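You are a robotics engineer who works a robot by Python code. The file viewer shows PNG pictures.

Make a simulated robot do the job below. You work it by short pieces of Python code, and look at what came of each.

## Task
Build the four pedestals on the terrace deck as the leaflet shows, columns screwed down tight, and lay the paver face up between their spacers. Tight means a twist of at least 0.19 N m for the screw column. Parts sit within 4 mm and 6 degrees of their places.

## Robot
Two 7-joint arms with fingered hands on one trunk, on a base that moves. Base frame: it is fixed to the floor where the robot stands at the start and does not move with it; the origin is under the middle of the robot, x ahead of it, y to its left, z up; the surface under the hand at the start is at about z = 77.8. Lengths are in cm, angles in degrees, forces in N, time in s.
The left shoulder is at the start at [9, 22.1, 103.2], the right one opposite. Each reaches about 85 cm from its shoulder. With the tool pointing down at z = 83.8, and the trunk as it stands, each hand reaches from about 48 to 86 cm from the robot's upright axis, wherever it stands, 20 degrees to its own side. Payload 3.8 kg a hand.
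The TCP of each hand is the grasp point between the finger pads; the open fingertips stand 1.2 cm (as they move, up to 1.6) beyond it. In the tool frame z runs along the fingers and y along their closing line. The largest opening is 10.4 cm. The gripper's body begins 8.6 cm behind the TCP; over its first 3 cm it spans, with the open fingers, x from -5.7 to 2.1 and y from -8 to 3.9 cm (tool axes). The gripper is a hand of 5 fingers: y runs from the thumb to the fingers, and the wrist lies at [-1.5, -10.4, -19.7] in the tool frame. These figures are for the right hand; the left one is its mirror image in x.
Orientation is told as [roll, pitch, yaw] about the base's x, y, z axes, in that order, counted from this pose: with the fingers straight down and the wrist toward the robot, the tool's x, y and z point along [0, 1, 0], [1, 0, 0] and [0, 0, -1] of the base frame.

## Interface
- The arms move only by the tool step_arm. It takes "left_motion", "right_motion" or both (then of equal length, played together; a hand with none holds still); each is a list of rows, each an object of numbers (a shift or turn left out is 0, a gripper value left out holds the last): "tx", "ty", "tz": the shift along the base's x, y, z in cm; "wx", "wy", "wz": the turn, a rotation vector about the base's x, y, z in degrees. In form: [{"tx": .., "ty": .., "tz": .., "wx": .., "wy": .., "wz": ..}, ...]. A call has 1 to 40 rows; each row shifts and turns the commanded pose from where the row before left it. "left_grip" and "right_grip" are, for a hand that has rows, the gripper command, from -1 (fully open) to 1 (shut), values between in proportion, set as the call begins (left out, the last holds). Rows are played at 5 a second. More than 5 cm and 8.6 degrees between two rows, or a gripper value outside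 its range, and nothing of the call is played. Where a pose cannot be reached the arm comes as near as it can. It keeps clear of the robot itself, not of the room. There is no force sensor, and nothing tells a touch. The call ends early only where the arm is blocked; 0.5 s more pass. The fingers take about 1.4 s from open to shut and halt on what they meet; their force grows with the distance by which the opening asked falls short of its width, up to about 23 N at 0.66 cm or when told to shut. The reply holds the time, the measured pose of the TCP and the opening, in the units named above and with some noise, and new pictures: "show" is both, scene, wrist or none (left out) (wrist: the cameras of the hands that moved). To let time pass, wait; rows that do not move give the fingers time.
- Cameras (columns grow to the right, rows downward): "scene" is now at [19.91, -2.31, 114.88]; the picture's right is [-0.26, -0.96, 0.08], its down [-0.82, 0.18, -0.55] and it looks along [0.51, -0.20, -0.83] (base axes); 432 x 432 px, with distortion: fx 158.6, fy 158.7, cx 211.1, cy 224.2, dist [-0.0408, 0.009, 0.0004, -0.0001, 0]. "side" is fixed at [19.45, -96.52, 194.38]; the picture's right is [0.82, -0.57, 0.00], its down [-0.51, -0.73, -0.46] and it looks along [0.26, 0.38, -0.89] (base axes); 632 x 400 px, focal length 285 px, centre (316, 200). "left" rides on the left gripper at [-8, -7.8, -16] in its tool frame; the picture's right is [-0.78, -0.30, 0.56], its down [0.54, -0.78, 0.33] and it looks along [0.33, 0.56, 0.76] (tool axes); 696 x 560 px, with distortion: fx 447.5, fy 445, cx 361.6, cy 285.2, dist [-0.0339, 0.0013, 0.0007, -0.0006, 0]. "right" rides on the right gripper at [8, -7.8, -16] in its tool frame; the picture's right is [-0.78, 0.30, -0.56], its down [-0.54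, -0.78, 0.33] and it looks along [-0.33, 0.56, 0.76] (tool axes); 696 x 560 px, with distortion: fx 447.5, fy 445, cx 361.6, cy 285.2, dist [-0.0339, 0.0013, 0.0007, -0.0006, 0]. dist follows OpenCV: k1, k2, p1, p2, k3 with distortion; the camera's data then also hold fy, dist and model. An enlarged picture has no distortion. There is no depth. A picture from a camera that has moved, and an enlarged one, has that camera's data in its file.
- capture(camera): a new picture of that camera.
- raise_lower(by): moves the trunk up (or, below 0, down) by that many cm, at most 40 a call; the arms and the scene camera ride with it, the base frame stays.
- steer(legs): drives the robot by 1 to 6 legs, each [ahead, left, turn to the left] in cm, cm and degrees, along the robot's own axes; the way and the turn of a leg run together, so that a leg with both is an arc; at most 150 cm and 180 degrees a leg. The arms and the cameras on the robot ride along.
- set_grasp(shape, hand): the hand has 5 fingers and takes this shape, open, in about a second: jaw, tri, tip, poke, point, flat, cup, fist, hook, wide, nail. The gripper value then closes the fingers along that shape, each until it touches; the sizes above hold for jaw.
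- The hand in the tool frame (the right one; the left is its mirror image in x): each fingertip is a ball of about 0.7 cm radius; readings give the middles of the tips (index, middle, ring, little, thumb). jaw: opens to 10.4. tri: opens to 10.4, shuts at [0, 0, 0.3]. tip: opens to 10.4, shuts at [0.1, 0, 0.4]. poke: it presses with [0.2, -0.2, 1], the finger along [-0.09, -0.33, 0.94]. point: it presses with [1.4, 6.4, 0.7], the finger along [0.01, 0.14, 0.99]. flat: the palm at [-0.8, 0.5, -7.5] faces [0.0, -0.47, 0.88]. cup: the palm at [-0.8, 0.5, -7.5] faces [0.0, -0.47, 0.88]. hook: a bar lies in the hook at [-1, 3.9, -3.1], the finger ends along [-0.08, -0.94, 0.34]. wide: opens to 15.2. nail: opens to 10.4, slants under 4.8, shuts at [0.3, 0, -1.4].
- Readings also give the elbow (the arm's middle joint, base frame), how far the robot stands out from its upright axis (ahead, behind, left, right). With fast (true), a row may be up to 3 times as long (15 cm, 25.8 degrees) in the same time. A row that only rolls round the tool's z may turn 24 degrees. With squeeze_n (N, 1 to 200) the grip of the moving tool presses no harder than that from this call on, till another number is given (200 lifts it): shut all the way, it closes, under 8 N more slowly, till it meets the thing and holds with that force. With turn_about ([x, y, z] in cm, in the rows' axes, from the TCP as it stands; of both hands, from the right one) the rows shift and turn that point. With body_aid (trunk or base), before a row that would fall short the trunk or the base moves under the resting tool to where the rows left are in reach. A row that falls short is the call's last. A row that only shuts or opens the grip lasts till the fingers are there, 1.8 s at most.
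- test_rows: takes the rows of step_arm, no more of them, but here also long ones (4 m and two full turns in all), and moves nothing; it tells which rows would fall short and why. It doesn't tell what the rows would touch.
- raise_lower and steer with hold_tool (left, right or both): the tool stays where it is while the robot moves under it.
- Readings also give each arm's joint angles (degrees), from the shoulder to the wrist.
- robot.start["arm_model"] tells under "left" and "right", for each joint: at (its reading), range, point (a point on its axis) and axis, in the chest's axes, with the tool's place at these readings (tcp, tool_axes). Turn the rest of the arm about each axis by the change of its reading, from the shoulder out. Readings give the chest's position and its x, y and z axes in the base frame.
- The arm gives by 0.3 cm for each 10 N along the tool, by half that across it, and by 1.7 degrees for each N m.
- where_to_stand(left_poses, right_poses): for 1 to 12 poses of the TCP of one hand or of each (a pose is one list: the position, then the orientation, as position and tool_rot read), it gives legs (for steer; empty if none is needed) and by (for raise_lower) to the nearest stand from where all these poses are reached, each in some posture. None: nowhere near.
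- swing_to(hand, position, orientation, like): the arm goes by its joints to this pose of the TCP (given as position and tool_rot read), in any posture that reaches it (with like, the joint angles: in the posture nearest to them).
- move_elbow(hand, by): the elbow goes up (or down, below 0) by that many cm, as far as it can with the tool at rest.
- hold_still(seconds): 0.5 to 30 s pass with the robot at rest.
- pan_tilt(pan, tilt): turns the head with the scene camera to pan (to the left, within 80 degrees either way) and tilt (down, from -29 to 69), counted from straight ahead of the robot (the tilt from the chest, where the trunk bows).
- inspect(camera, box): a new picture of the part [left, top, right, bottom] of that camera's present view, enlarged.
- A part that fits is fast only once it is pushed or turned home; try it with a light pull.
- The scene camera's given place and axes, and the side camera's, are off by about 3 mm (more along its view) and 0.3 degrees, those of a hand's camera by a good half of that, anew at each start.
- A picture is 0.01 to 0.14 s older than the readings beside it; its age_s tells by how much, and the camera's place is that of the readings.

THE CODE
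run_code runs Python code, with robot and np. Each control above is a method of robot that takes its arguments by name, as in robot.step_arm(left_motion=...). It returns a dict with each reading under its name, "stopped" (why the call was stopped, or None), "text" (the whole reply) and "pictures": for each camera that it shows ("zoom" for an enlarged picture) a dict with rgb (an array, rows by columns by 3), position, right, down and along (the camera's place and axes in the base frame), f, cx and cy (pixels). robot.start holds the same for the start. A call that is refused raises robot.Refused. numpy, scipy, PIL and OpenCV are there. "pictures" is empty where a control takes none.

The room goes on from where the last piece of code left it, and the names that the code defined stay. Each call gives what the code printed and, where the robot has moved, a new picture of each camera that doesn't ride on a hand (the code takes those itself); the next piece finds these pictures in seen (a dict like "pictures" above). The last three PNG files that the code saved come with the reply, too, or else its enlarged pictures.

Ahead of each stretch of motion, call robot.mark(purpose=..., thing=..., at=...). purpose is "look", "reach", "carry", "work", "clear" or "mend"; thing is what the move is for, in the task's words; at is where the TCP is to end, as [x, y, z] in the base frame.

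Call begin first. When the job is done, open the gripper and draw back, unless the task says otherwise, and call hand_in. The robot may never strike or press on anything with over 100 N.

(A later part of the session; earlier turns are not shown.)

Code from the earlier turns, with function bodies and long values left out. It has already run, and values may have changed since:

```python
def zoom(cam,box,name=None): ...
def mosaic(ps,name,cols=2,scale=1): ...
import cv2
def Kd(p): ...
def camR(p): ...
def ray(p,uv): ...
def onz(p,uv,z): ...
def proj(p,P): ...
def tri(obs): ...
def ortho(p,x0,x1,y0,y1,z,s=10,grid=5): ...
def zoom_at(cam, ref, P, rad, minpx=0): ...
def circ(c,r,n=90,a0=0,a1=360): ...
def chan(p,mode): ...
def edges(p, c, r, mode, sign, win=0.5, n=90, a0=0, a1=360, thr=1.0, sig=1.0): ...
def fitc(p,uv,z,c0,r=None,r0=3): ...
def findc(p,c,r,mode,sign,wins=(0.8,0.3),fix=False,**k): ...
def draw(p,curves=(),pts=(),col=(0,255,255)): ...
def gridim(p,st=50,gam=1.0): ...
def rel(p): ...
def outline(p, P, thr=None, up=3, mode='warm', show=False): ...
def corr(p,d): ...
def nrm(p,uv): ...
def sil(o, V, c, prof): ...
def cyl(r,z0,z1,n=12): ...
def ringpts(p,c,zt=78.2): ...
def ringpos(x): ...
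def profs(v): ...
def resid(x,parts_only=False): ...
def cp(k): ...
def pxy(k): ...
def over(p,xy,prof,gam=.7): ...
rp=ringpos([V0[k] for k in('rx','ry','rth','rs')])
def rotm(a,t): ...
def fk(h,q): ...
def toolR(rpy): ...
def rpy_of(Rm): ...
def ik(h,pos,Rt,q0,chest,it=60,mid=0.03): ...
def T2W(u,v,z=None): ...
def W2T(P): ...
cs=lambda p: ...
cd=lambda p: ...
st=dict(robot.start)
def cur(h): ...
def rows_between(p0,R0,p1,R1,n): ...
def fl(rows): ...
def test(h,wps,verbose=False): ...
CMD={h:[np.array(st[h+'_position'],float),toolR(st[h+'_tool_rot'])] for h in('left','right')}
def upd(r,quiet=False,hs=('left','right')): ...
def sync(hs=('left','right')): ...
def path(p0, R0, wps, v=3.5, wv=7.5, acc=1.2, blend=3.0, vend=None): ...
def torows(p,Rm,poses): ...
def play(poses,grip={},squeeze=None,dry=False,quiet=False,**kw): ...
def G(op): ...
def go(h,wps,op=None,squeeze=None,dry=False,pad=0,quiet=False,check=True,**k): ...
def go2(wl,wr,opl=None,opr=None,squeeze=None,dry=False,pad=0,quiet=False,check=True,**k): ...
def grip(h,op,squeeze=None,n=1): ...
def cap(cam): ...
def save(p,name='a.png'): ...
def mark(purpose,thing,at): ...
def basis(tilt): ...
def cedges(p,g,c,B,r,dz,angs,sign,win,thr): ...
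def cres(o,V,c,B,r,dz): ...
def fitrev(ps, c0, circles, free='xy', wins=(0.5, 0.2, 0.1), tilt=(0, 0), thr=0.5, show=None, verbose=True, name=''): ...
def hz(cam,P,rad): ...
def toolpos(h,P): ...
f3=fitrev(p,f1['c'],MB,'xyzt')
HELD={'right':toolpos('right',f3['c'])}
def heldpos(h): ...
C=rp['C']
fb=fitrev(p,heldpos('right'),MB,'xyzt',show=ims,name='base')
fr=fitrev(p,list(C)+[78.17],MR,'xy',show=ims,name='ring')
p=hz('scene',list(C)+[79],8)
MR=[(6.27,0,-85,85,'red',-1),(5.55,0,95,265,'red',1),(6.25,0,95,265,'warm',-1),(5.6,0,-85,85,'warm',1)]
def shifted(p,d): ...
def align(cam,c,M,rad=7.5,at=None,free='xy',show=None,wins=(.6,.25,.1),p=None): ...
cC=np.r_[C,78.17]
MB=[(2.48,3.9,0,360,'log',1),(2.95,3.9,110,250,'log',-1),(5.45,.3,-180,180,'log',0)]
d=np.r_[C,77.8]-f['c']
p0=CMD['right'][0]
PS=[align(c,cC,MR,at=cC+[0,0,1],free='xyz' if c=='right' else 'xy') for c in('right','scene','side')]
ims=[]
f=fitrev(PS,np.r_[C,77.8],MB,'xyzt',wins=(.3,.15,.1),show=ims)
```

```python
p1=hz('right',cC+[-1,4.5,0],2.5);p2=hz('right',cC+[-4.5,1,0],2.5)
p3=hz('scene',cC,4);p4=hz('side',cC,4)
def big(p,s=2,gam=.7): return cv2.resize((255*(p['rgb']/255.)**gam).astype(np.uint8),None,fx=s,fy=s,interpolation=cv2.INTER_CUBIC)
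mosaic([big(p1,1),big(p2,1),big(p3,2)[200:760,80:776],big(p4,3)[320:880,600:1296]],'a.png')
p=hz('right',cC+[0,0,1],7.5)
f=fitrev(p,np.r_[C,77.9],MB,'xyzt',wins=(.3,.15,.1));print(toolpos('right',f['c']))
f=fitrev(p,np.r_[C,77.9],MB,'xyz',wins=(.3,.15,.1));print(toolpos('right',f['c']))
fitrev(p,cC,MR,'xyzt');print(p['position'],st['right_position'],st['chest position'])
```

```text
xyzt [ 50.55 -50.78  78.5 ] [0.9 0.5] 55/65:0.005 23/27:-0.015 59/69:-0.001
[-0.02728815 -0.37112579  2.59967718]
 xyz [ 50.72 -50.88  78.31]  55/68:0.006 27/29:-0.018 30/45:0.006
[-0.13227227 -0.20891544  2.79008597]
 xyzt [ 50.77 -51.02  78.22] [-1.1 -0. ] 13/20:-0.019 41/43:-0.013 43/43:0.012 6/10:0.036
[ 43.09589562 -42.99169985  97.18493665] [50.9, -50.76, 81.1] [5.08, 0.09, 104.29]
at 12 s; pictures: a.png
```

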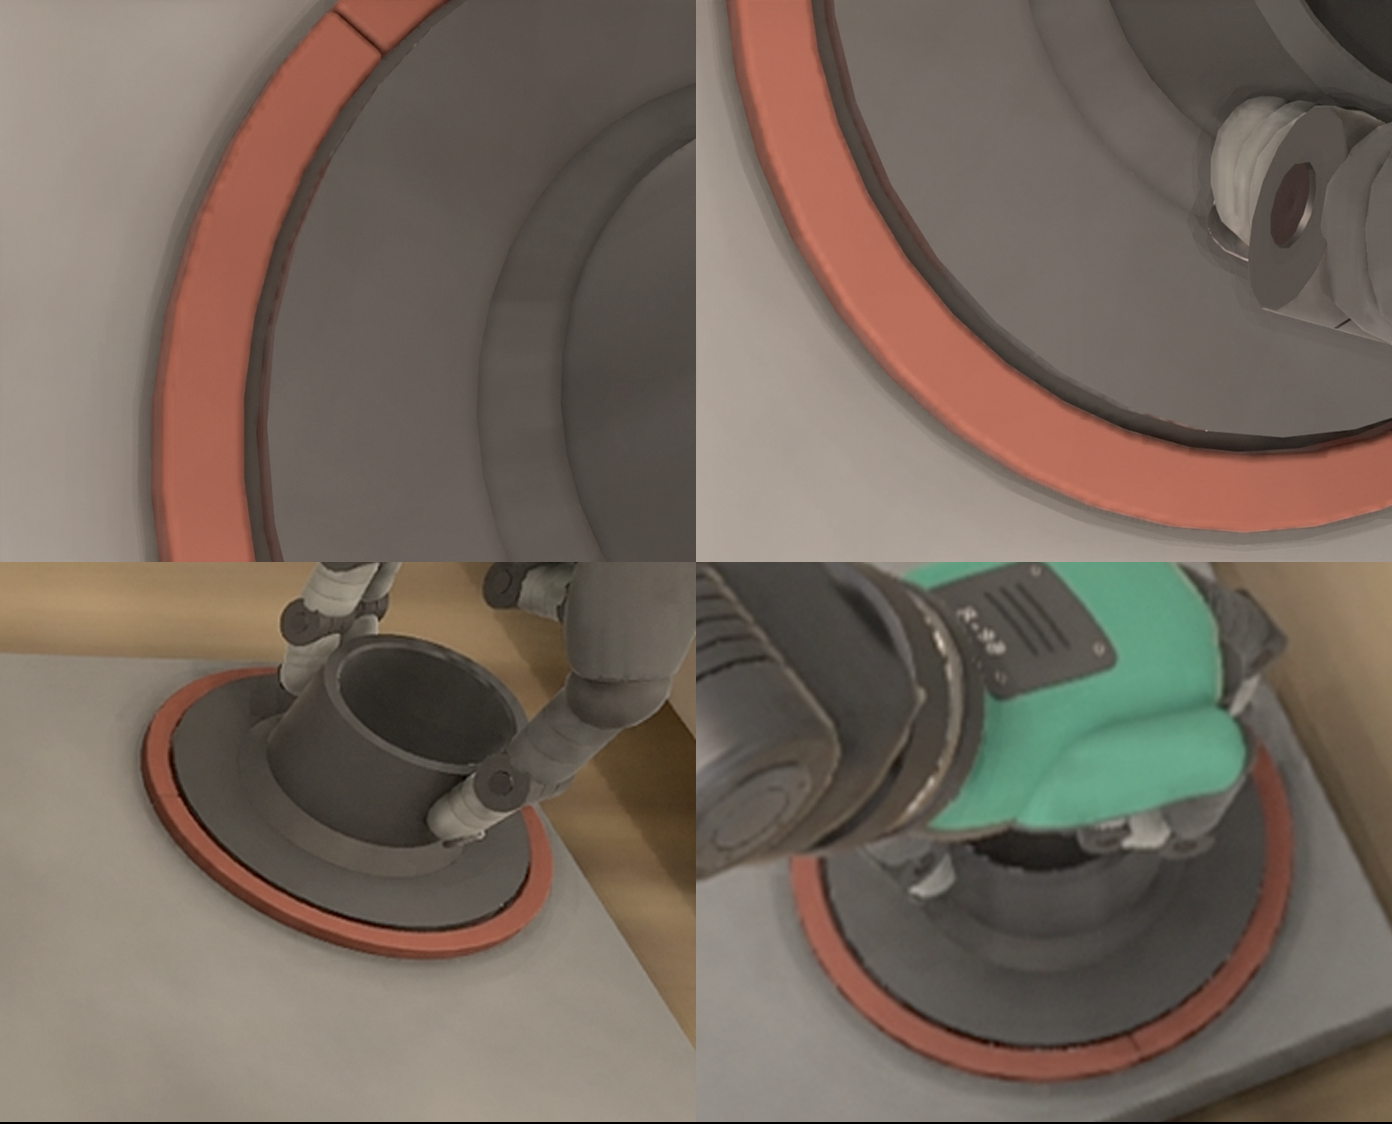

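```python
MRo=[MR[0],MR[2]]
ims=[]
PS=[align(c,cC,MRo,at=cC+[0,0,1],free='xy') for c in('right','scene','side')]
for p in PS:
    for z in (77.8,78.2):
        c0=onz(p,proj(p,np.r_[C,81.8]),z+3.9)-[0,0,3.9]
        fitrev(p,c0,MB[:2],'xy',wins=(.3,.15,.1),show=ims if z==77.8 else None)
# the same for a base that stands on the table, as a check of the model
for cam in('scene','side'):
    p=hz(cam,pxy('b2')+[78],6);fitrev(p,pxy('b2')+[76.2],MB[:2],'xy',wins=(.3,.15,.1),name='b2 rim '+cam);fitrev(p,pxy('b2')+[76.2],[(5.47,.3,-80,80,'log',1),(5.49,.05,110,250,'log',1)],'xy',wins=(.3,.15,.1),name='b2 flange '+cam)
mosaic(ims,'a.png')
```

```text
align right xy [ 50.75 -51.    78.17]  16/21:-0.004 43/43:0.001
align scene xy [ 50.67 -50.89  78.17]  24/27:0.001 42/42:0.002
align side xy [ 50.64 -50.96  78.17]  9/11:0.001 43/43:0.002
 xy [ 50.82 -50.98  77.8 ]  42/51:0.013 22/26:-0.017
 xy [ 50.69 -50.84  78.2 ]  57/69:0.019 28/30:-0.002
 xy [ 50.92 -51.27  77.8 ]  46/58:0.027 31/31:-0.010
 xy [ 50.57 -50.74  78.2 ]  51/61:0.031 30/31:-0.003
 xy [ 50.81 -50.77  77.8 ]  27/33:-0.004 9/11:-0.001
 xy [ 50.71 -50.93  78.2 ]  27/34:-0.007 8/13:0.007
b2 rim scene xy [ 76.41 -31.41  76.2 ]  81/81:-0.006 26/31:-0.021
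b2 flange scene xy [ 76.19 -31.29  76.2 ]  9/14:0.032 35/35:-0.003
b2 rim side xy [ 76.45 -31.44  76.2 ]  74/80:-0.003 31/33:-0.004
b2 flange side xy [ 76.41 -31.53  76.2 ]  21/22:0.022 31/33:0.008
at 12 s; pictures: a.png
```

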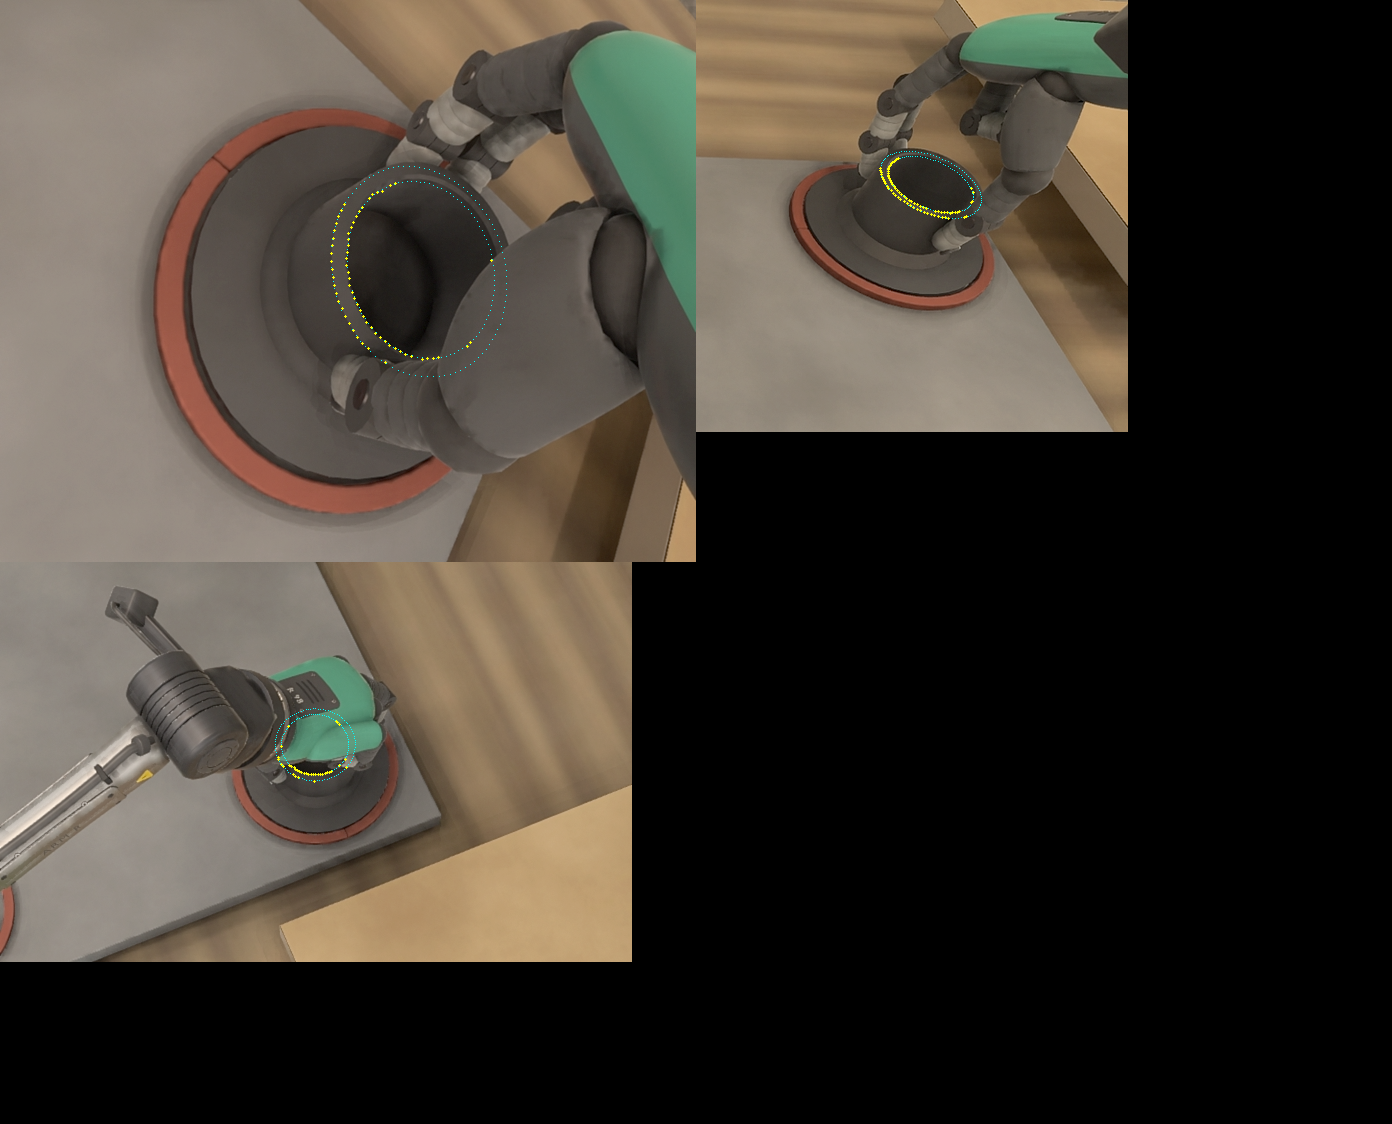

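```python
def rimtri(c,M,Mt,ct,cams=('right','scene','side'),z0=None,show=None,rad=7.5,free='xyz',wins=(.35,.15,.1)):
    PS=[align(k,ct,Mt,at=(np.array(ct)+c)/2+[0,0,1],free='xy',rad=rad) for k in cams]
    return fitrev(PS,c,M,free,wins=wins,show=show,name='JOINT')
mark('work','pedestal base',list(C)+[80.7])
go('right',[CMD['right'][0]+[0,0,-.45]],v=.25,pad=1)
f=rimtri(np.r_[C,77.95],MB[:2],MRo,cC)
p1=hz('right',cC+[-1,4.5,0],2.5);p3=hz('scene',cC,4)
mosaic([big(p1,1),big(p3,2)[200:760,80:776]],'a.png');print(st['right_fingertips'])
```

```text
right [50.87, -50.77, 81.11] [0.1, -0.6, 0.1] open 4.65 cmd [ 50.92 -50.9   80.19] [0. 0. 0.] t 12.9
align right xy [ 50.83 -50.82  78.17]  10/19:0.021 43/43:0.004
align scene xy [ 50.66 -50.88  78.17]  27/29:0.001 42/42:0.001
align side xy [ 50.64 -50.96  78.17]  9/10:0.005 43/43:0.001
JOINT xyz [ 50.7  -50.87  78.1 ]  41/55:0.009 25/28:-0.030 41/64:0.009 28/29:0.017 32/36:-0.009 8/11:0.013
[[0.98, 3.15, 0.42], [-0.85, 3.33, 0.37], [-2.46, -0.54, -6.55], [-3.68, -0.63, -7.06], [0.09, -3.34, 0.27]]
at 13 s; pictures: scene, side, a.png
```

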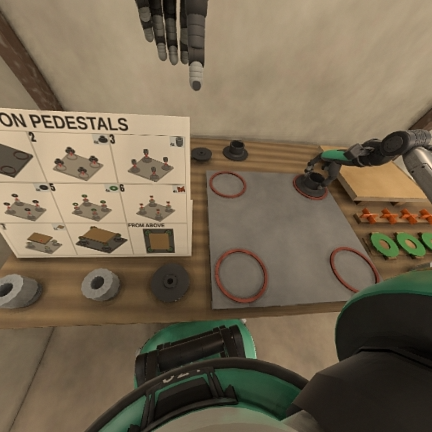

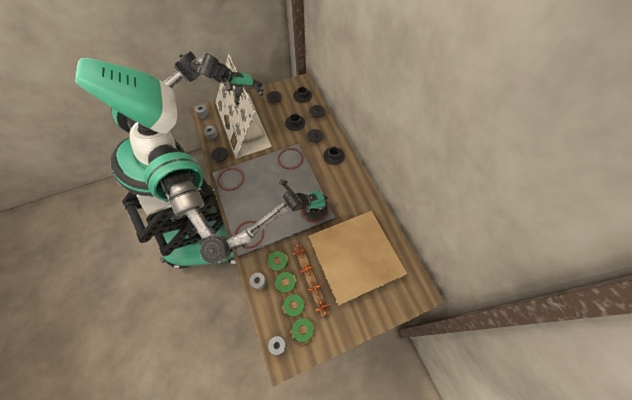

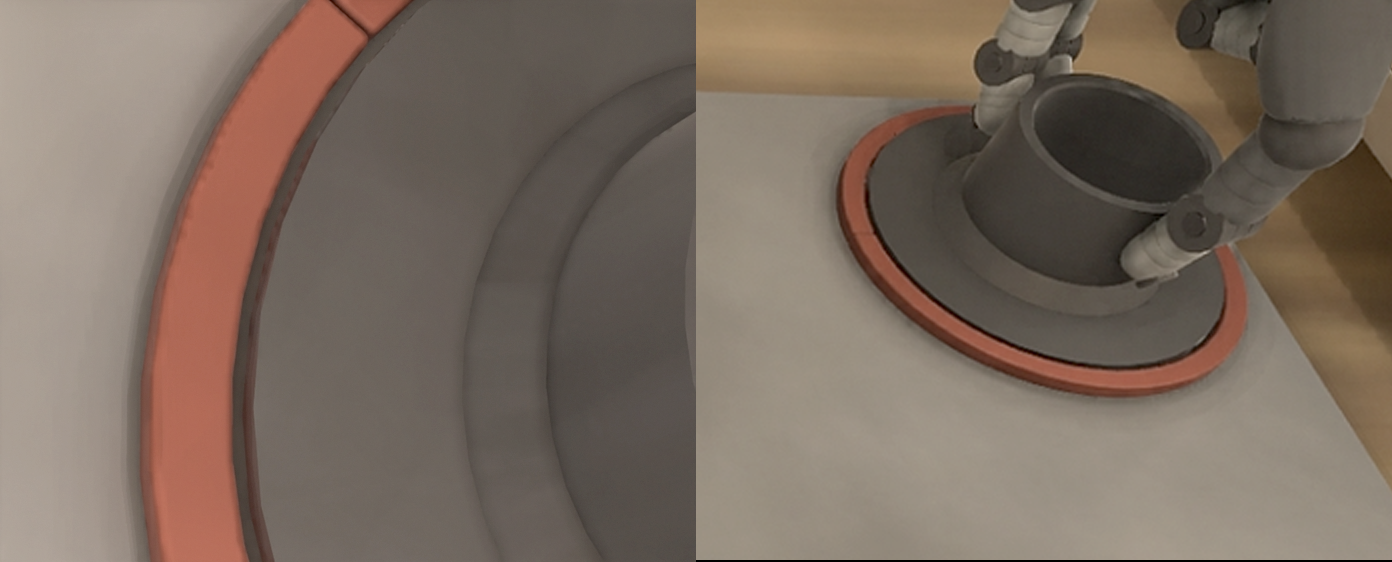

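```python
go('right',[CMD['right'][0]+[0,0,1.15]],v=.5,pad=1)
f=rimtri(np.r_[C,78.2],MB[:2],MRo,cC)
```

```text
right [50.9, -50.94, 81.34] [0.2, -0.2, 0.0] open 4.61 cmd [ 50.92 -50.9   81.34] [0. 0. 0.] t 14.0
align right xy [ 50.88 -50.92  78.17]  14/20:0.020 43/43:0.005
align scene xy [ 50.67 -50.89  78.17]  21/22:0.003 42/42:0.003
align side xy [ 50.64 -50.96  78.17]  10/12:-0.001 43/43:0.001
JOINT xyz [ 50.74 -51.09  78.33]  58/65:0.008 23/25:-0.033 55/65:-0.001 20/25:-0.037 35/40:-0.017 5/7:0.008
at 14 s; pictures: scene, side, 204_zoom.png, 206_zoom.png, 208_zoom.png
```

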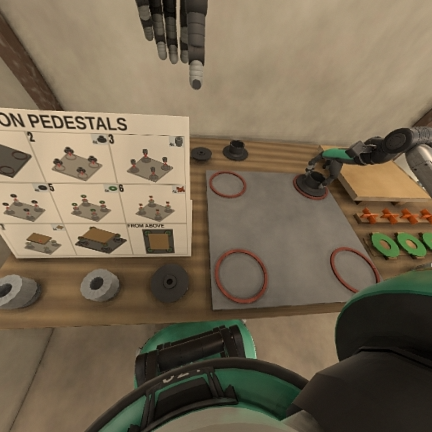

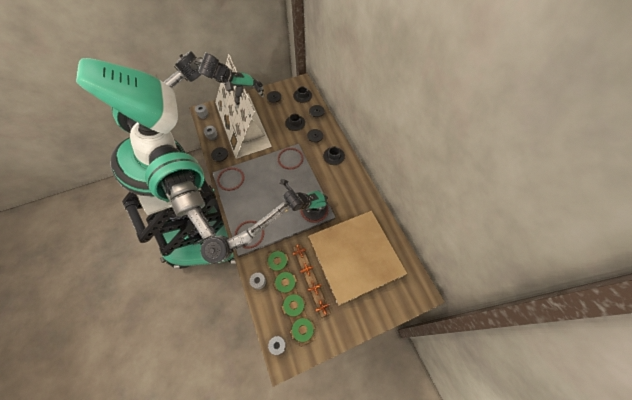

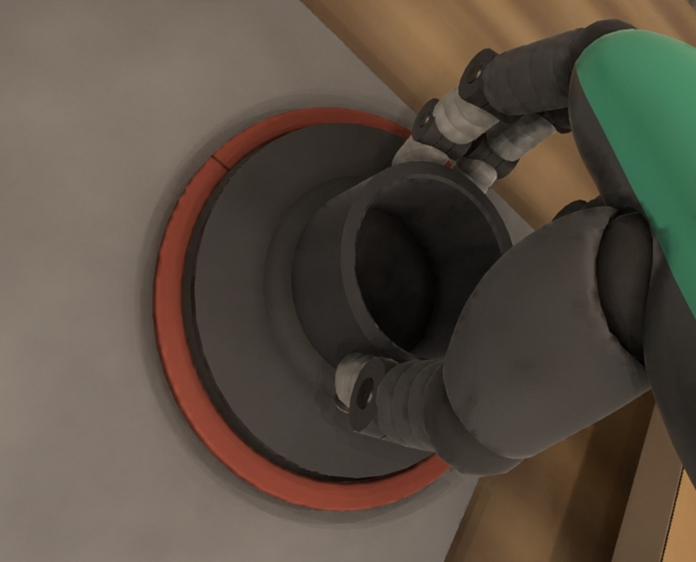

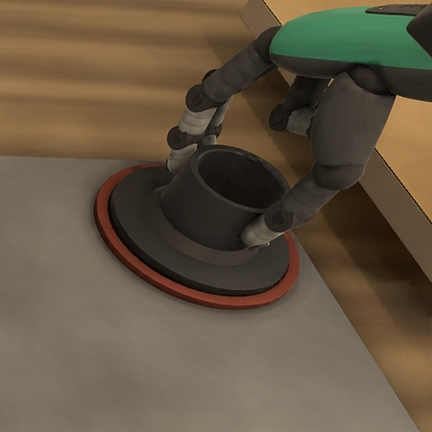

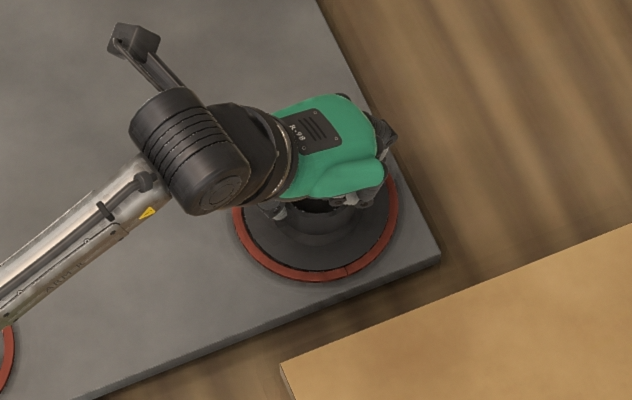

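```python
mark('carry','pedestal base',list(C)+[81])
go('right',[CMD['right'][0]+[-.04,.1,-.42]],v=.5)
mark('clear','pedestal base',list(C)+[87])
grip('right',8.4)
b=pxy('b2');b=[b[0]+.15,b[1]]
mark('reach','pedestal base',b+[79.3])
p0=CMD['right'][0]
go('right',[p0+[0,0,6.5],[b[0]-2,b[1]-1.5,88,0,0,0],b+[84.5,0,0,0]])
print(st['right_joint angles'],st['right_elbow'])
ims=[]
MBT=[(2.48,3.9,0,360,'log',1),(2.95,3.9,110,250,'log',-1),(5.47,.3,-80,80,'log',1),(5.49,.05,110,250,'log',1)]
p=hz('right',b+[78],6.5);f1=fitrev(p,b+[76.2],MBT,'xy',show=ims);f2=fitrev(p,f1['c'],MBT,'xyz')
f=rimtri(np.r_[C,78.0],MB[:2],MRo,cC,cams=('scene','side'),free='xyzt',show=ims)
f=rimtri(np.r_[C,78.0],MB[:2],MRo,cC,cams=('scene','side'))
mosaic(ims+[big(hz('scene',cC,4),2)[200:760,80:776]],'a.png')
```

```text
right [50.82, -50.75, 81.01] [0.2, -0.2, 0.0] open 4.61 cmd [ 50.88 -50.8   80.92] [0. 0. 0.] t 14.6
right [50.92, -50.77, 80.88] [0.2, -0.2, 0.0] open 8.4 cmd [ 50.88 -50.8   80.92] [0. 0. 0.] t 16.3
 tips [[0.88, 4.92, 0.43], [-0.84, 4.98, 0.43], [-2.47, -0.74, -5.72], [-3.6, -0.76, -6.28], [-0.03, -5.01, 0.36]]
right [76.54, -31.37, 84.52] [0.2, -0.2, 0.0] open 8.35 cmd [ 76.6  -31.41  84.5 ] [0. 0. 0.] t 20.3
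[-55.1, 146.9, 48.6, 53.0, 112.5, -40.5, 15.5] [33.76, -36.11, 110.31]
 xy [ 76.78 -31.37  76.2 ]  71/81:0.019 24/25:-0.004 30/32:0.008 17/28:0.036
 xyz [ 76.73 -31.34  76.33]  68/75:0.005 23/25:-0.016 32/33:-0.019 25/35:0.025
align scene xy [ 50.7  -50.88  78.17]  28/31:-0.004 42/42:0.001
align side xy [ 50.65 -50.92  78.17]  43/43:0.007 43/43:0.007
JOINT xyzt [ 50.7  -50.78  77.97] [0.5 0.4] 86/87:0.007 34/34:-0.010 82/86:0.008 32/33:-0.007
align scene xy [ 50.7  -50.88  78.17]  27/29:-0.003 43/43:0.001
align side xy [ 50.65 -50.92  78.17]  43/43:0.007 43/43:0.007
JOINT xyz [ 50.74 -50.82  77.95]  87/87:-0.009 22/25:-0.041 80/85:0.011 32/33:-0.004
at 20 s; pictures: scene, side, a.png
```

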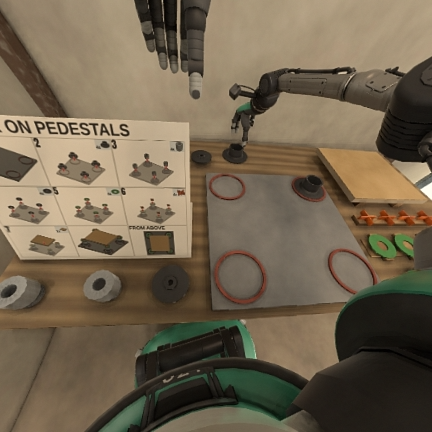

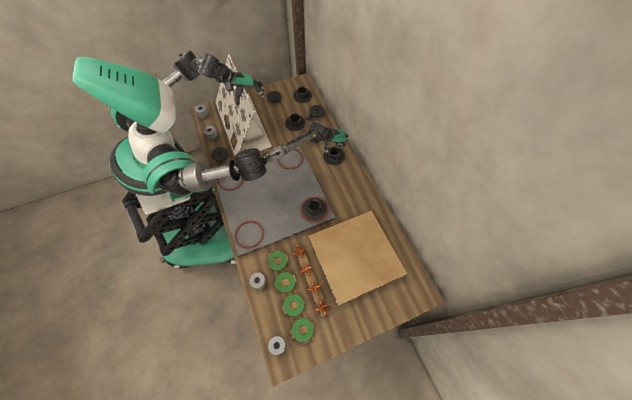

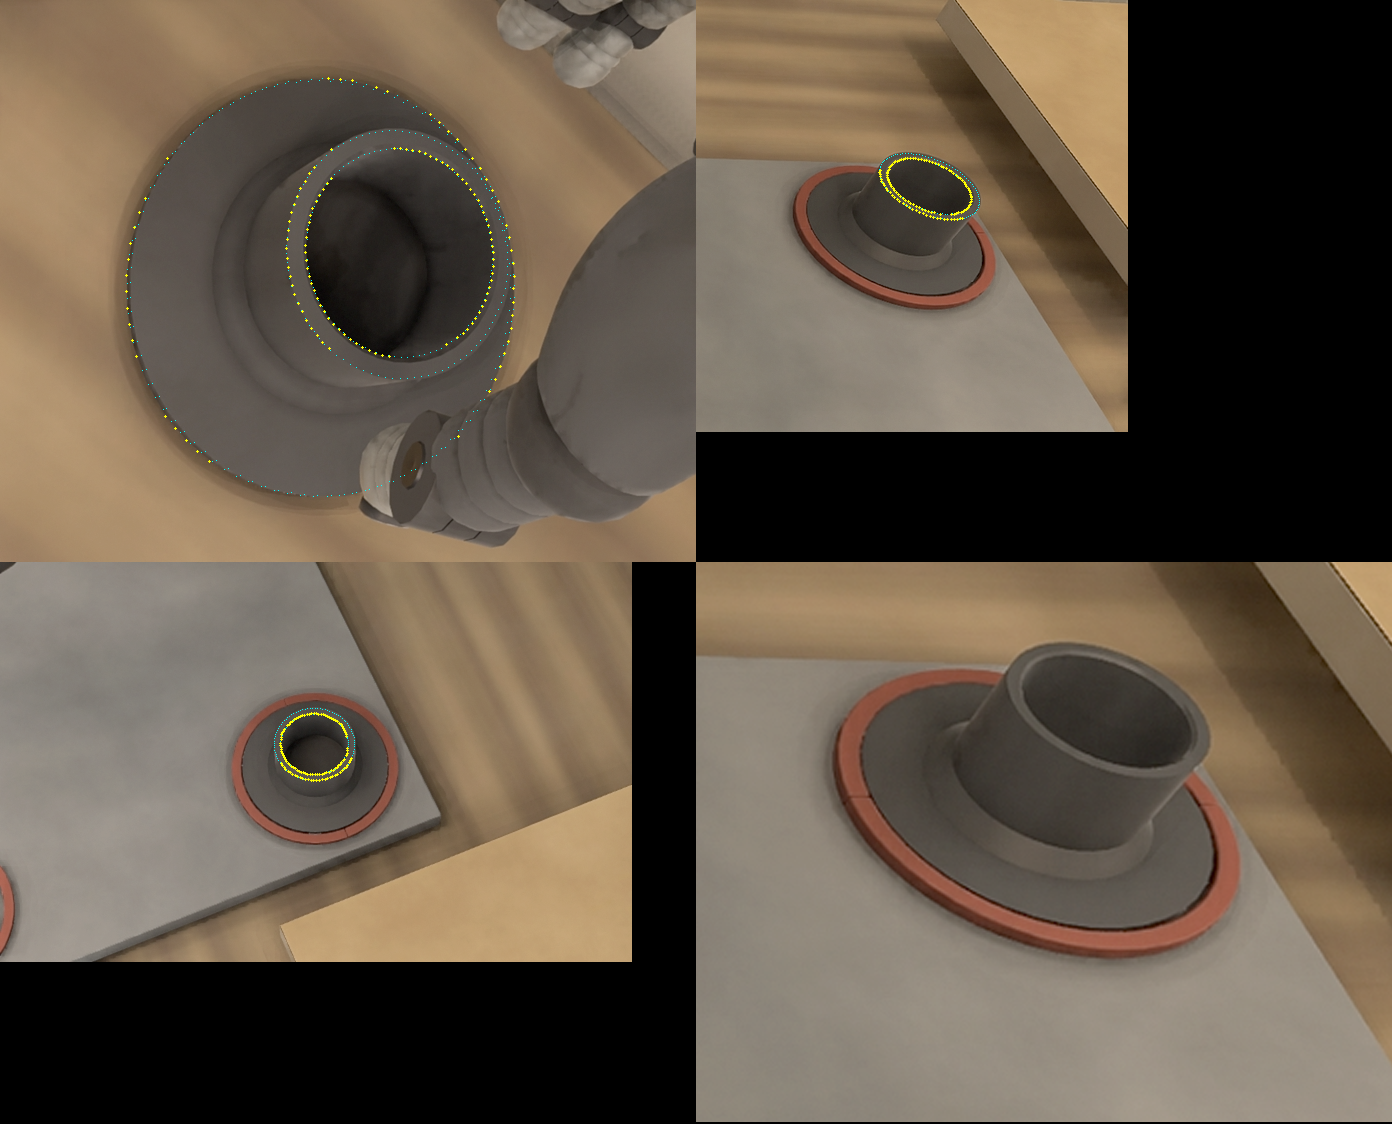

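```python
print(st['chest position'],st['chest axes'],st['trunk travel left (down, up)'],st['left_position'])
def bias(h): return np.array(st[h+'_position'])-CMD[h][0]
tgt=np.r_[f2['c'][:2],79.3]-bias('right')*[1,1,0]
go('right',[tgt])
grip('right',0,squeeze=200)
p=hz('right',f2['c']+[0,0,2],6.5);f3=fitrev(p,f2['c'],MBT,'xyz');HELD['right']=toolpos('right',f3['c']);print(HELD)
D=rp['D'];cD=np.r_[D,78.17]
mark('carry','pedestal base',list(D)+[81])
p0=CMD['right'][0]
go('right',[p0+[-.5,0,5.5],[D[0]+1,D[1]-.5,85,0,0,15],[D[0],D[1],82.3,0,0,15]])
print(st['right_joint angles'],st['right_elbow'],st['chest position'])
ims=[]
f=rimtri(heldpos('right'),MB[:2],MRo,cD,show=ims);print(toolpos('right',f['c']),cD)
mosaic(ims,'a.png')
```

```text
[4.96, 0.02, 104.91] [[0.9616, 0.0, -0.2746], [0.0, 1.0, 0.0001], [0.2746, -0.0001, 0.9616]] [-12.5, 33.1] [49.14, -7.16, 109.24]
right [76.69, -31.49, 79.34] [0.2, -0.2, 0.0] open 8.35 cmd [ 76.79 -31.37  79.3 ] [0. 0. 0.] t 21.9
right [76.51, -31.43, 79.34] [0.2, -0.2, 0.0] open 5.38 cmd [ 76.79 -31.37  79.3 ] [0. 0. 0.] t 23.4
 tips [[0.91, 3.3, 0.52], [-0.97, 3.3, 0.41], [-2.5, -0.61, -5.56], [-3.62, -0.79, -6.19], [-0.02, -3.57, 0.31]]
 xyz [ 76.35 -31.35  76.26]  59/68:0.008 28/33:-0.019 10/15:-0.025 26/32:0.003
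{'right': array([ 0.06916647, -0.1719671 ,  3.07600536])}
right [57.12, -21.22, 82.32] [0.4, 0.0, 15.2] open 4.66 cmd [ 57.11 -21.16  82.3 ] [ 0.  0. 15.] t 26.9
[-32.6, 124.2, 38.4, 114.3, 75.8, -38.2, 48.6] [24.12, -45.23, 113.87] [5.07, -0.04, 104.74]
align right xy [ 57.2  -21.26  78.17]  16/18:-0.022 43/43:-0.002
align scene xy [ 57.05 -21.15  78.17]  15/19:0.007 34/35:0.006
align side xy [ 57.03 -21.28  78.17]  20/25:0.014 43/43:0.002
JOINT xyz [ 56.95 -21.26  79.2 ]  59/74:0.001 23/28:-0.028 62/68:-0.008 16/24:-0.048 38/45:-0.026 5/8:-0.008
[-0.01847695 -0.17403468  3.12055268] [ 57.11293544 -21.16044231  78.17      ]
at 27 s; pictures: scene, side, a.png
```

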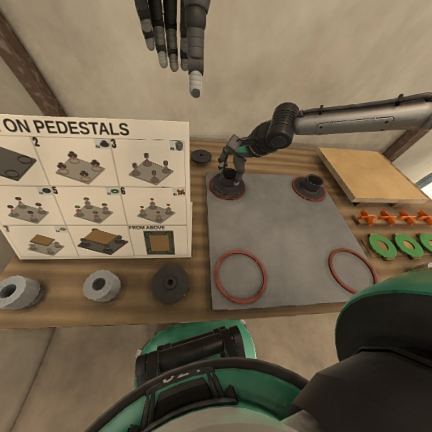

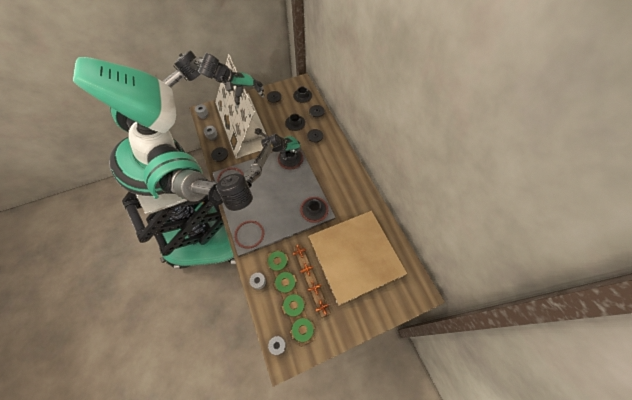

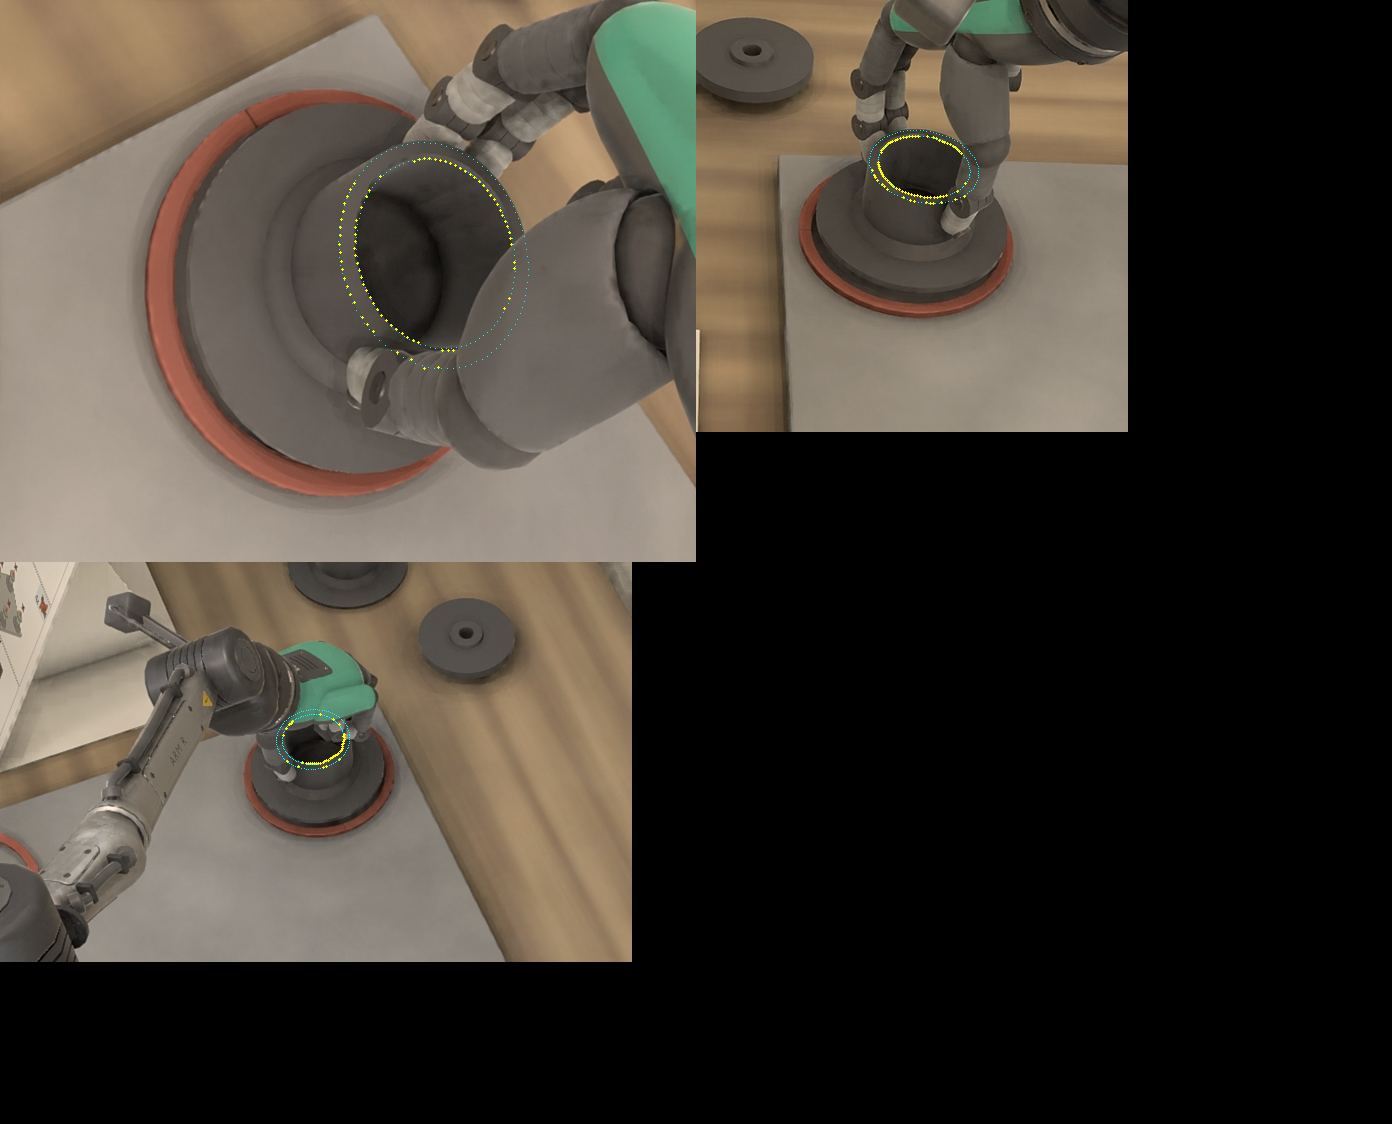

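```python
f=fitrev(f['ps'],f['c'],MB,'xyzt',wins=(.2,.1,.1))
d=np.r_[D,77.95]-f['c'];print(d)
p0=CMD['right'][0]
go('right',[p0+[d[0],d[1],-.4],p0+[d[0],d[1],d[2]-.15]],v=.8,acc=.5,blend=.2)
ims=[]
f=rimtri(np.r_[D,78.0],MB[:2],MRo,cD,show=ims)
mosaic([big(hz('right',cD,7),1),big(hz('scene',cD,4),2)[200:760,80:776]],'a.png')
```

```text
xyzt [ 56.95 -21.22  79.19] [0.5 0.1] 56/75:0.001 22/27:-0.024 49/67:0.012 65/71:-0.001 21/27:-0.044 57/64:0.011 29/39:-0.027 4/5:-0.016 37/46:0.006
[ 0.16728384  0.06285808 -1.23520705]
right [57.17, -21.0, 81.07] [0.4, -0.1, 15.2] open 4.66 cmd [ 57.28 -21.1   80.91] [ 0.  0. 15.] t 28.3
align right xy [ 57.22 -20.98  78.17]  13/18:-0.036 42/43:-0.006
align scene xy [ 57.09 -21.16  78.17]  23/26:0.002 40/40:0.006
align side xy [ 57.05 -21.24  78.17]  20/23:0.011 43/43:0.001
JOINT xyz [ 57.09 -21.15  77.97]  49/69:0.007 23/27:-0.005 61/71:0.000 13/23:-0.048 27/37:-0.027 5/7:0.040
at 28 s; pictures: scene, side, a.png
```

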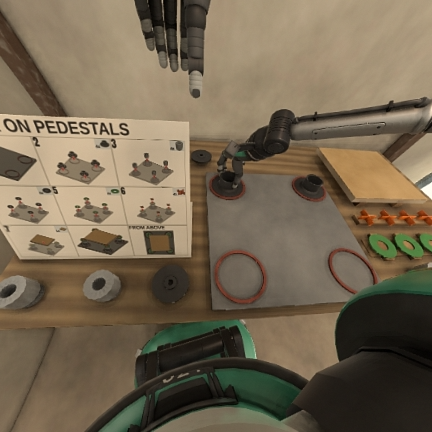

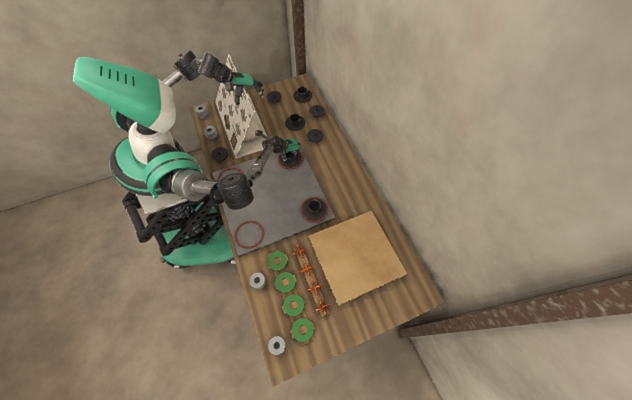

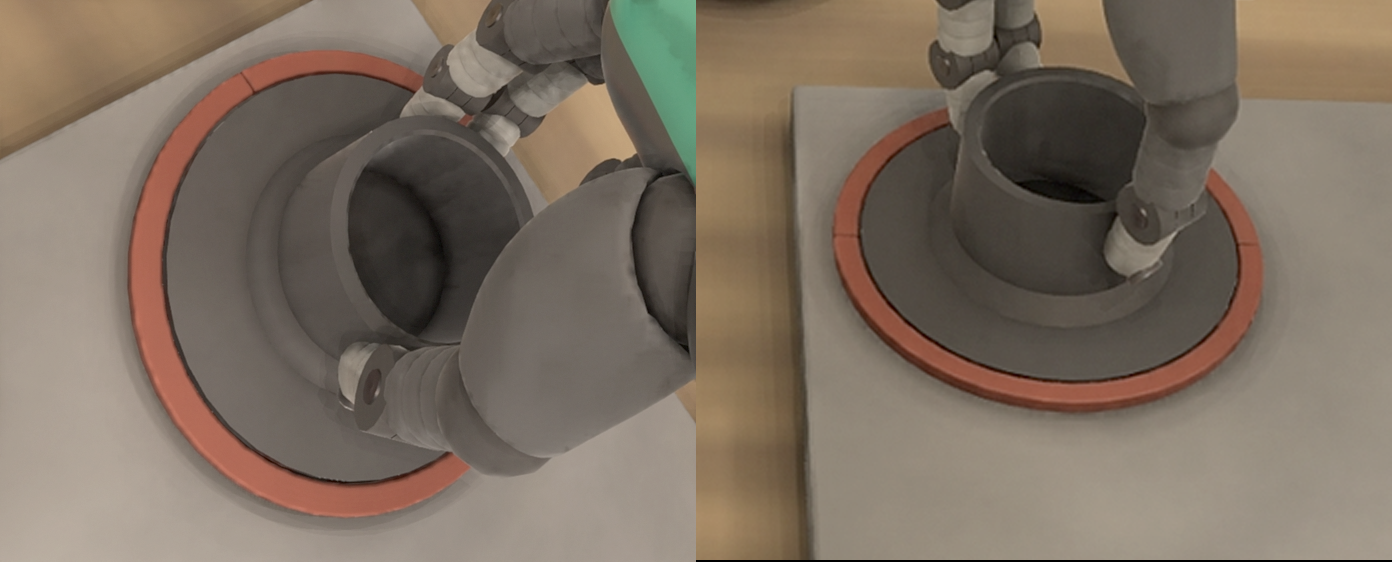

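```python
mark('work','pedestal base',list(D)+[81])
p0=CMD['right'][0].copy()
go('right',[p0+[0,0,-.5]],v=.4)
f=rimtri(np.r_[D,78.0],MB[:2],MRo,cD,cams=('right','scene'))
go('right',[p0+[0,0,.42]],v=.5,pad=1)
f=rimtri(np.r_[D,78.0],MB[:2],MRo,cD)
mosaic([big(hz('right',cD,7),1),big(hz('scene',cD,4),2)[200:760,80:776]],'a.png')
```

```text
right [57.18, -21.04, 81.08] [0.3, -0.1, 15.2] open 4.66 cmd [ 57.28 -21.1   80.41] [ 0.  0. 15.] t 28.9
align right xy [ 57.13 -21.13  78.17]  15/22:0.019 43/43:0.005
align scene xy [ 57.09 -21.16  78.17]  23/25:0.003 39/39:0.005
JOINT xyz [ 57.17 -21.2   77.91]  33/74:0.041 24/27:-0.014 65/70:0.009 19/22:-0.033
right [57.31, -21.14, 81.38] [0.4, -0.1, 15.2] open 4.65 cmd [ 57.28 -21.1   81.33] [ 0.  0. 15.] t 30.0
align right xy [ 57.22 -21.1   78.17]  15/18:-0.017 43/43:-0.003
align scene xy [ 57.08 -21.15  78.17]  24/26:0.004 43/43:0.009
align side xy [ 57.05 -21.24  78.17]  19/22:0.010 43/43:0.001
JOINT xyz [ 57.13 -21.2   78.13]  58/76:0.014 25/27:-0.018 58/68:-0.003 17/23:-0.045 27/39:-0.034 3/7:-0.034
at 30 s; pictures: scene, side, a.png
```

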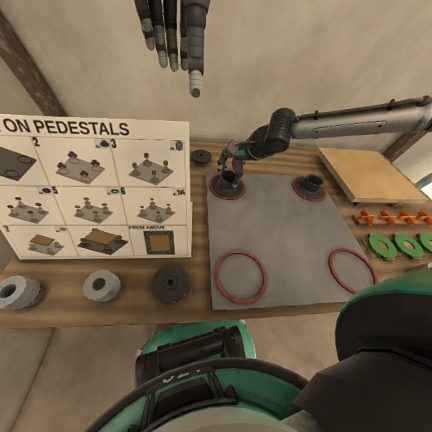

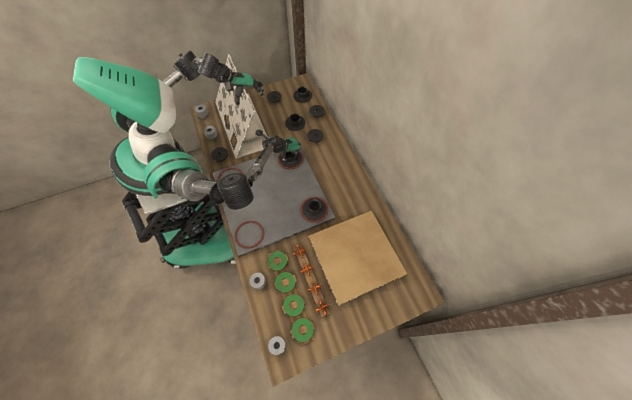

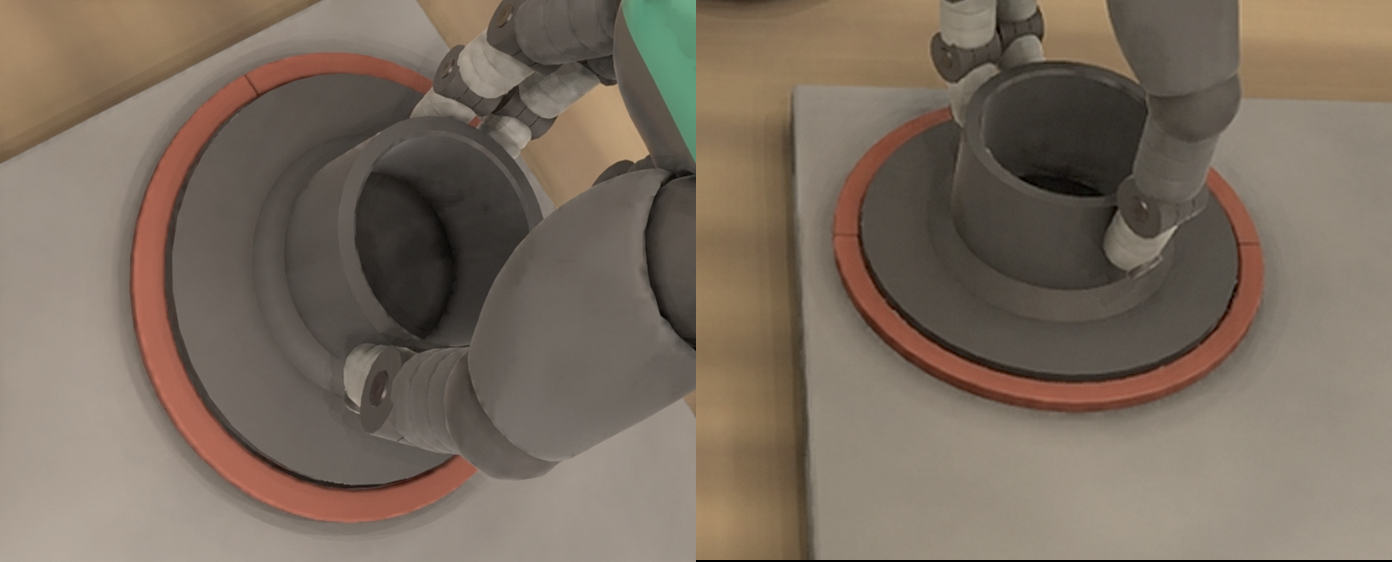

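```python
mark('carry','pedestal base',list(D)+[81])
go('right',[CMD['right'][0]+[-.04,.03,-.4]],v=.5)
mark('clear','pedestal base',list(D)+[90])
grip('right',8.4)
def chest(): return np.array(st['chest position']),np.array(st['chest axes']).T
def body(h,q,ch):
    # spheres along the arm: centre, radius, tag
    p,Rm,P,A=fk(h,q);cp_,cR=ch;W=lambda x:cR@x+cp_
    p=W(p);Rm=cR@Rm;P=np.array([W(x) for x in P]);s=1 if h=='right' else -1;out=[]
    for t in np.linspace(0,1,7): out.append((P[1]+(P[3]-P[1])*t,6,'upper'))
    for t in np.linspace(0,1,12): out.append((P[3]+(P[5]-P[3])*t,4.2,'fore'))
    out+=[(P[3],7,'elbow'),(P[5],6,'wrist')]
    for x,r in[([-1.5,-6,-14],5),([-1.5,-1,-9],5),([-1.5,3,-6],4.5),([0,4.5,-1],2),([0,-5,-1],1.7),([0,-4.5,-5],2.5)]: out.append((p+Rm@(np.array(x)*[s,1,1]),r,'hand'))
    out+=[(p+Rm@[8*s,-7.8,-16],3,'cam'),(p+Rm@[4*s,-7.5,-15.5],2,'cam')]
    return out
LEAF=np.array([T2W(-10+15*t,v,76.3+26*t) for t in np.linspace(0,1,16) for v in np.linspace(27,69.3,30)]+[T2W(u,v,76.5+(9-u)*4) for u in np.linspace(5,9,6) for v in np.linspace(30,66,12)])
def clear(h,q,ch,pts=None):
    pts=LEAF if pts is None else pts
    return min((round(float(np.linalg.norm(pts-c,axis=1).min()-r),1),t) for c,r,t in body(h,q,ch))
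ch=chest();qn=np.array(st['right_joint angles'])
qs,e,_=ik('right',list(D)+[89],toolR([0,0,25]),qn,ch,mid=0);print(qs.round(),e)
b=pxy('b3')
LB=np.array([c for c,r,t in body('left',st['left_joint angles'],ch)])
for yaw in(45,55,65):
    qe,e,J=ik('right',b+[88],toolR([0,0,yaw]),[85,9,-50,51,60,-66,-16],ch)
    qg,e2,J2=ik('right',b+[79.3],toolR([0,0,yaw]),qe,ch)
    print(yaw,qe.round(),round(e,2),J[3].round(),clear('right',qe,ch),clear('right',qe,ch,LB),'grasp',round(e2,2),clear('right',qg,ch))
    if yaw==55:
        for t in np.linspace(0,1,9):
            q=qs+(qe-qs)*t;p=ch[1]@fk('right',q)[0]+ch[0];print('   ',p.round(),clear('right',q,ch),clear('right',q,ch,LB))
for yaw in(30,55): print(test('right',[list(D)+[89,0,0,25],b+[88,0,0,yaw],b+[79.3,0,0,yaw]]))
```

```text
right [57.31, -21.05, 81.1] [0.3, -0.1, 15.1] open 4.65 cmd [ 57.24 -21.07  80.93] [ 0.  0. 15.] t 30.8
right [57.23, -20.97, 81.03] [0.4, -0.1, 15.2] open 8.56 cmd [ 57.24 -21.07  80.93] [ 0.  0. 15.] t 32.5
 tips [[0.91, 4.86, 0.42], [-0.83, 4.89, 0.38], [-2.58, -0.63, -5.7], [-3.65, -0.76, -6.26], [-0.01, -4.93, 0.33]]
[-26. 122.  41. 111.  97. -42.  23.] 4.386062341196749e-09
45 [ 93.   8. -49.  50.  62. -73. -15.] 0.0 [ 38. -24.  99.] (5.7, 'fore') (5.5, 'fore') grasp 0.0 (6.6, 'fore')
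55 [ 95.   6. -47.  41.  68. -74. -29.] 0.0 [ 38. -23. 100.] (6.1, 'fore') (6.1, 'fore') grasp 0.0 (6.8, 'fore')
    [ 57. -21.  89.] (7.5, 'cam') (8.5, 'cam')
    [ 60. -38.  94.] (21.1, 'cam') (21.1, 'cam')
    [ 59. -50.  93.] (31.9, 'cam') (29.9, 'cam')
    [ 58. -55.  86.] (33.9, 'upper') (32.9, 'upper')
    [ 60. -51.  79.] (33.9, 'upper') (32.9, 'upper')
    [ 65. -41.  75.] (32.1, 'cam') (32.9, 'upper')
    [ 70. -27.  76.] (23.2, 'cam') (25.8, 'cam')
    [ 73. -13.  81.] (13.7, 'cam') (15.1, 'cam')
    [73. -2. 88.] (6.1, 'fore') (6.1, 'fore')
65 [100.   1. -46.  27.  73. -77. -46.] 0.0 [ 38. -20. 102.] (5.6, 'fore') (5.7, 'fore') grasp 0.0 (5.8, 'fore')
right hand would fall short: row 2, 3 (row 2: joint 1, 2 at its end (1 is at the shoulder); short by 7.3 cm and 1.0 degrees; another posture of the arm reaches the last pose; with body_aid the robot looks for a place from which the rows are in reach)
right hand would fall short: row 2, 3 (row 2: joint 1, 2 at its end (1 is at the shoulder); short by 7.5 cm and 9.0 degrees; another posture of the arm reaches the last pose; with body_aid the robot looks for a place from which the rows are in reach)
at 33 s; pictures: scene, side
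```

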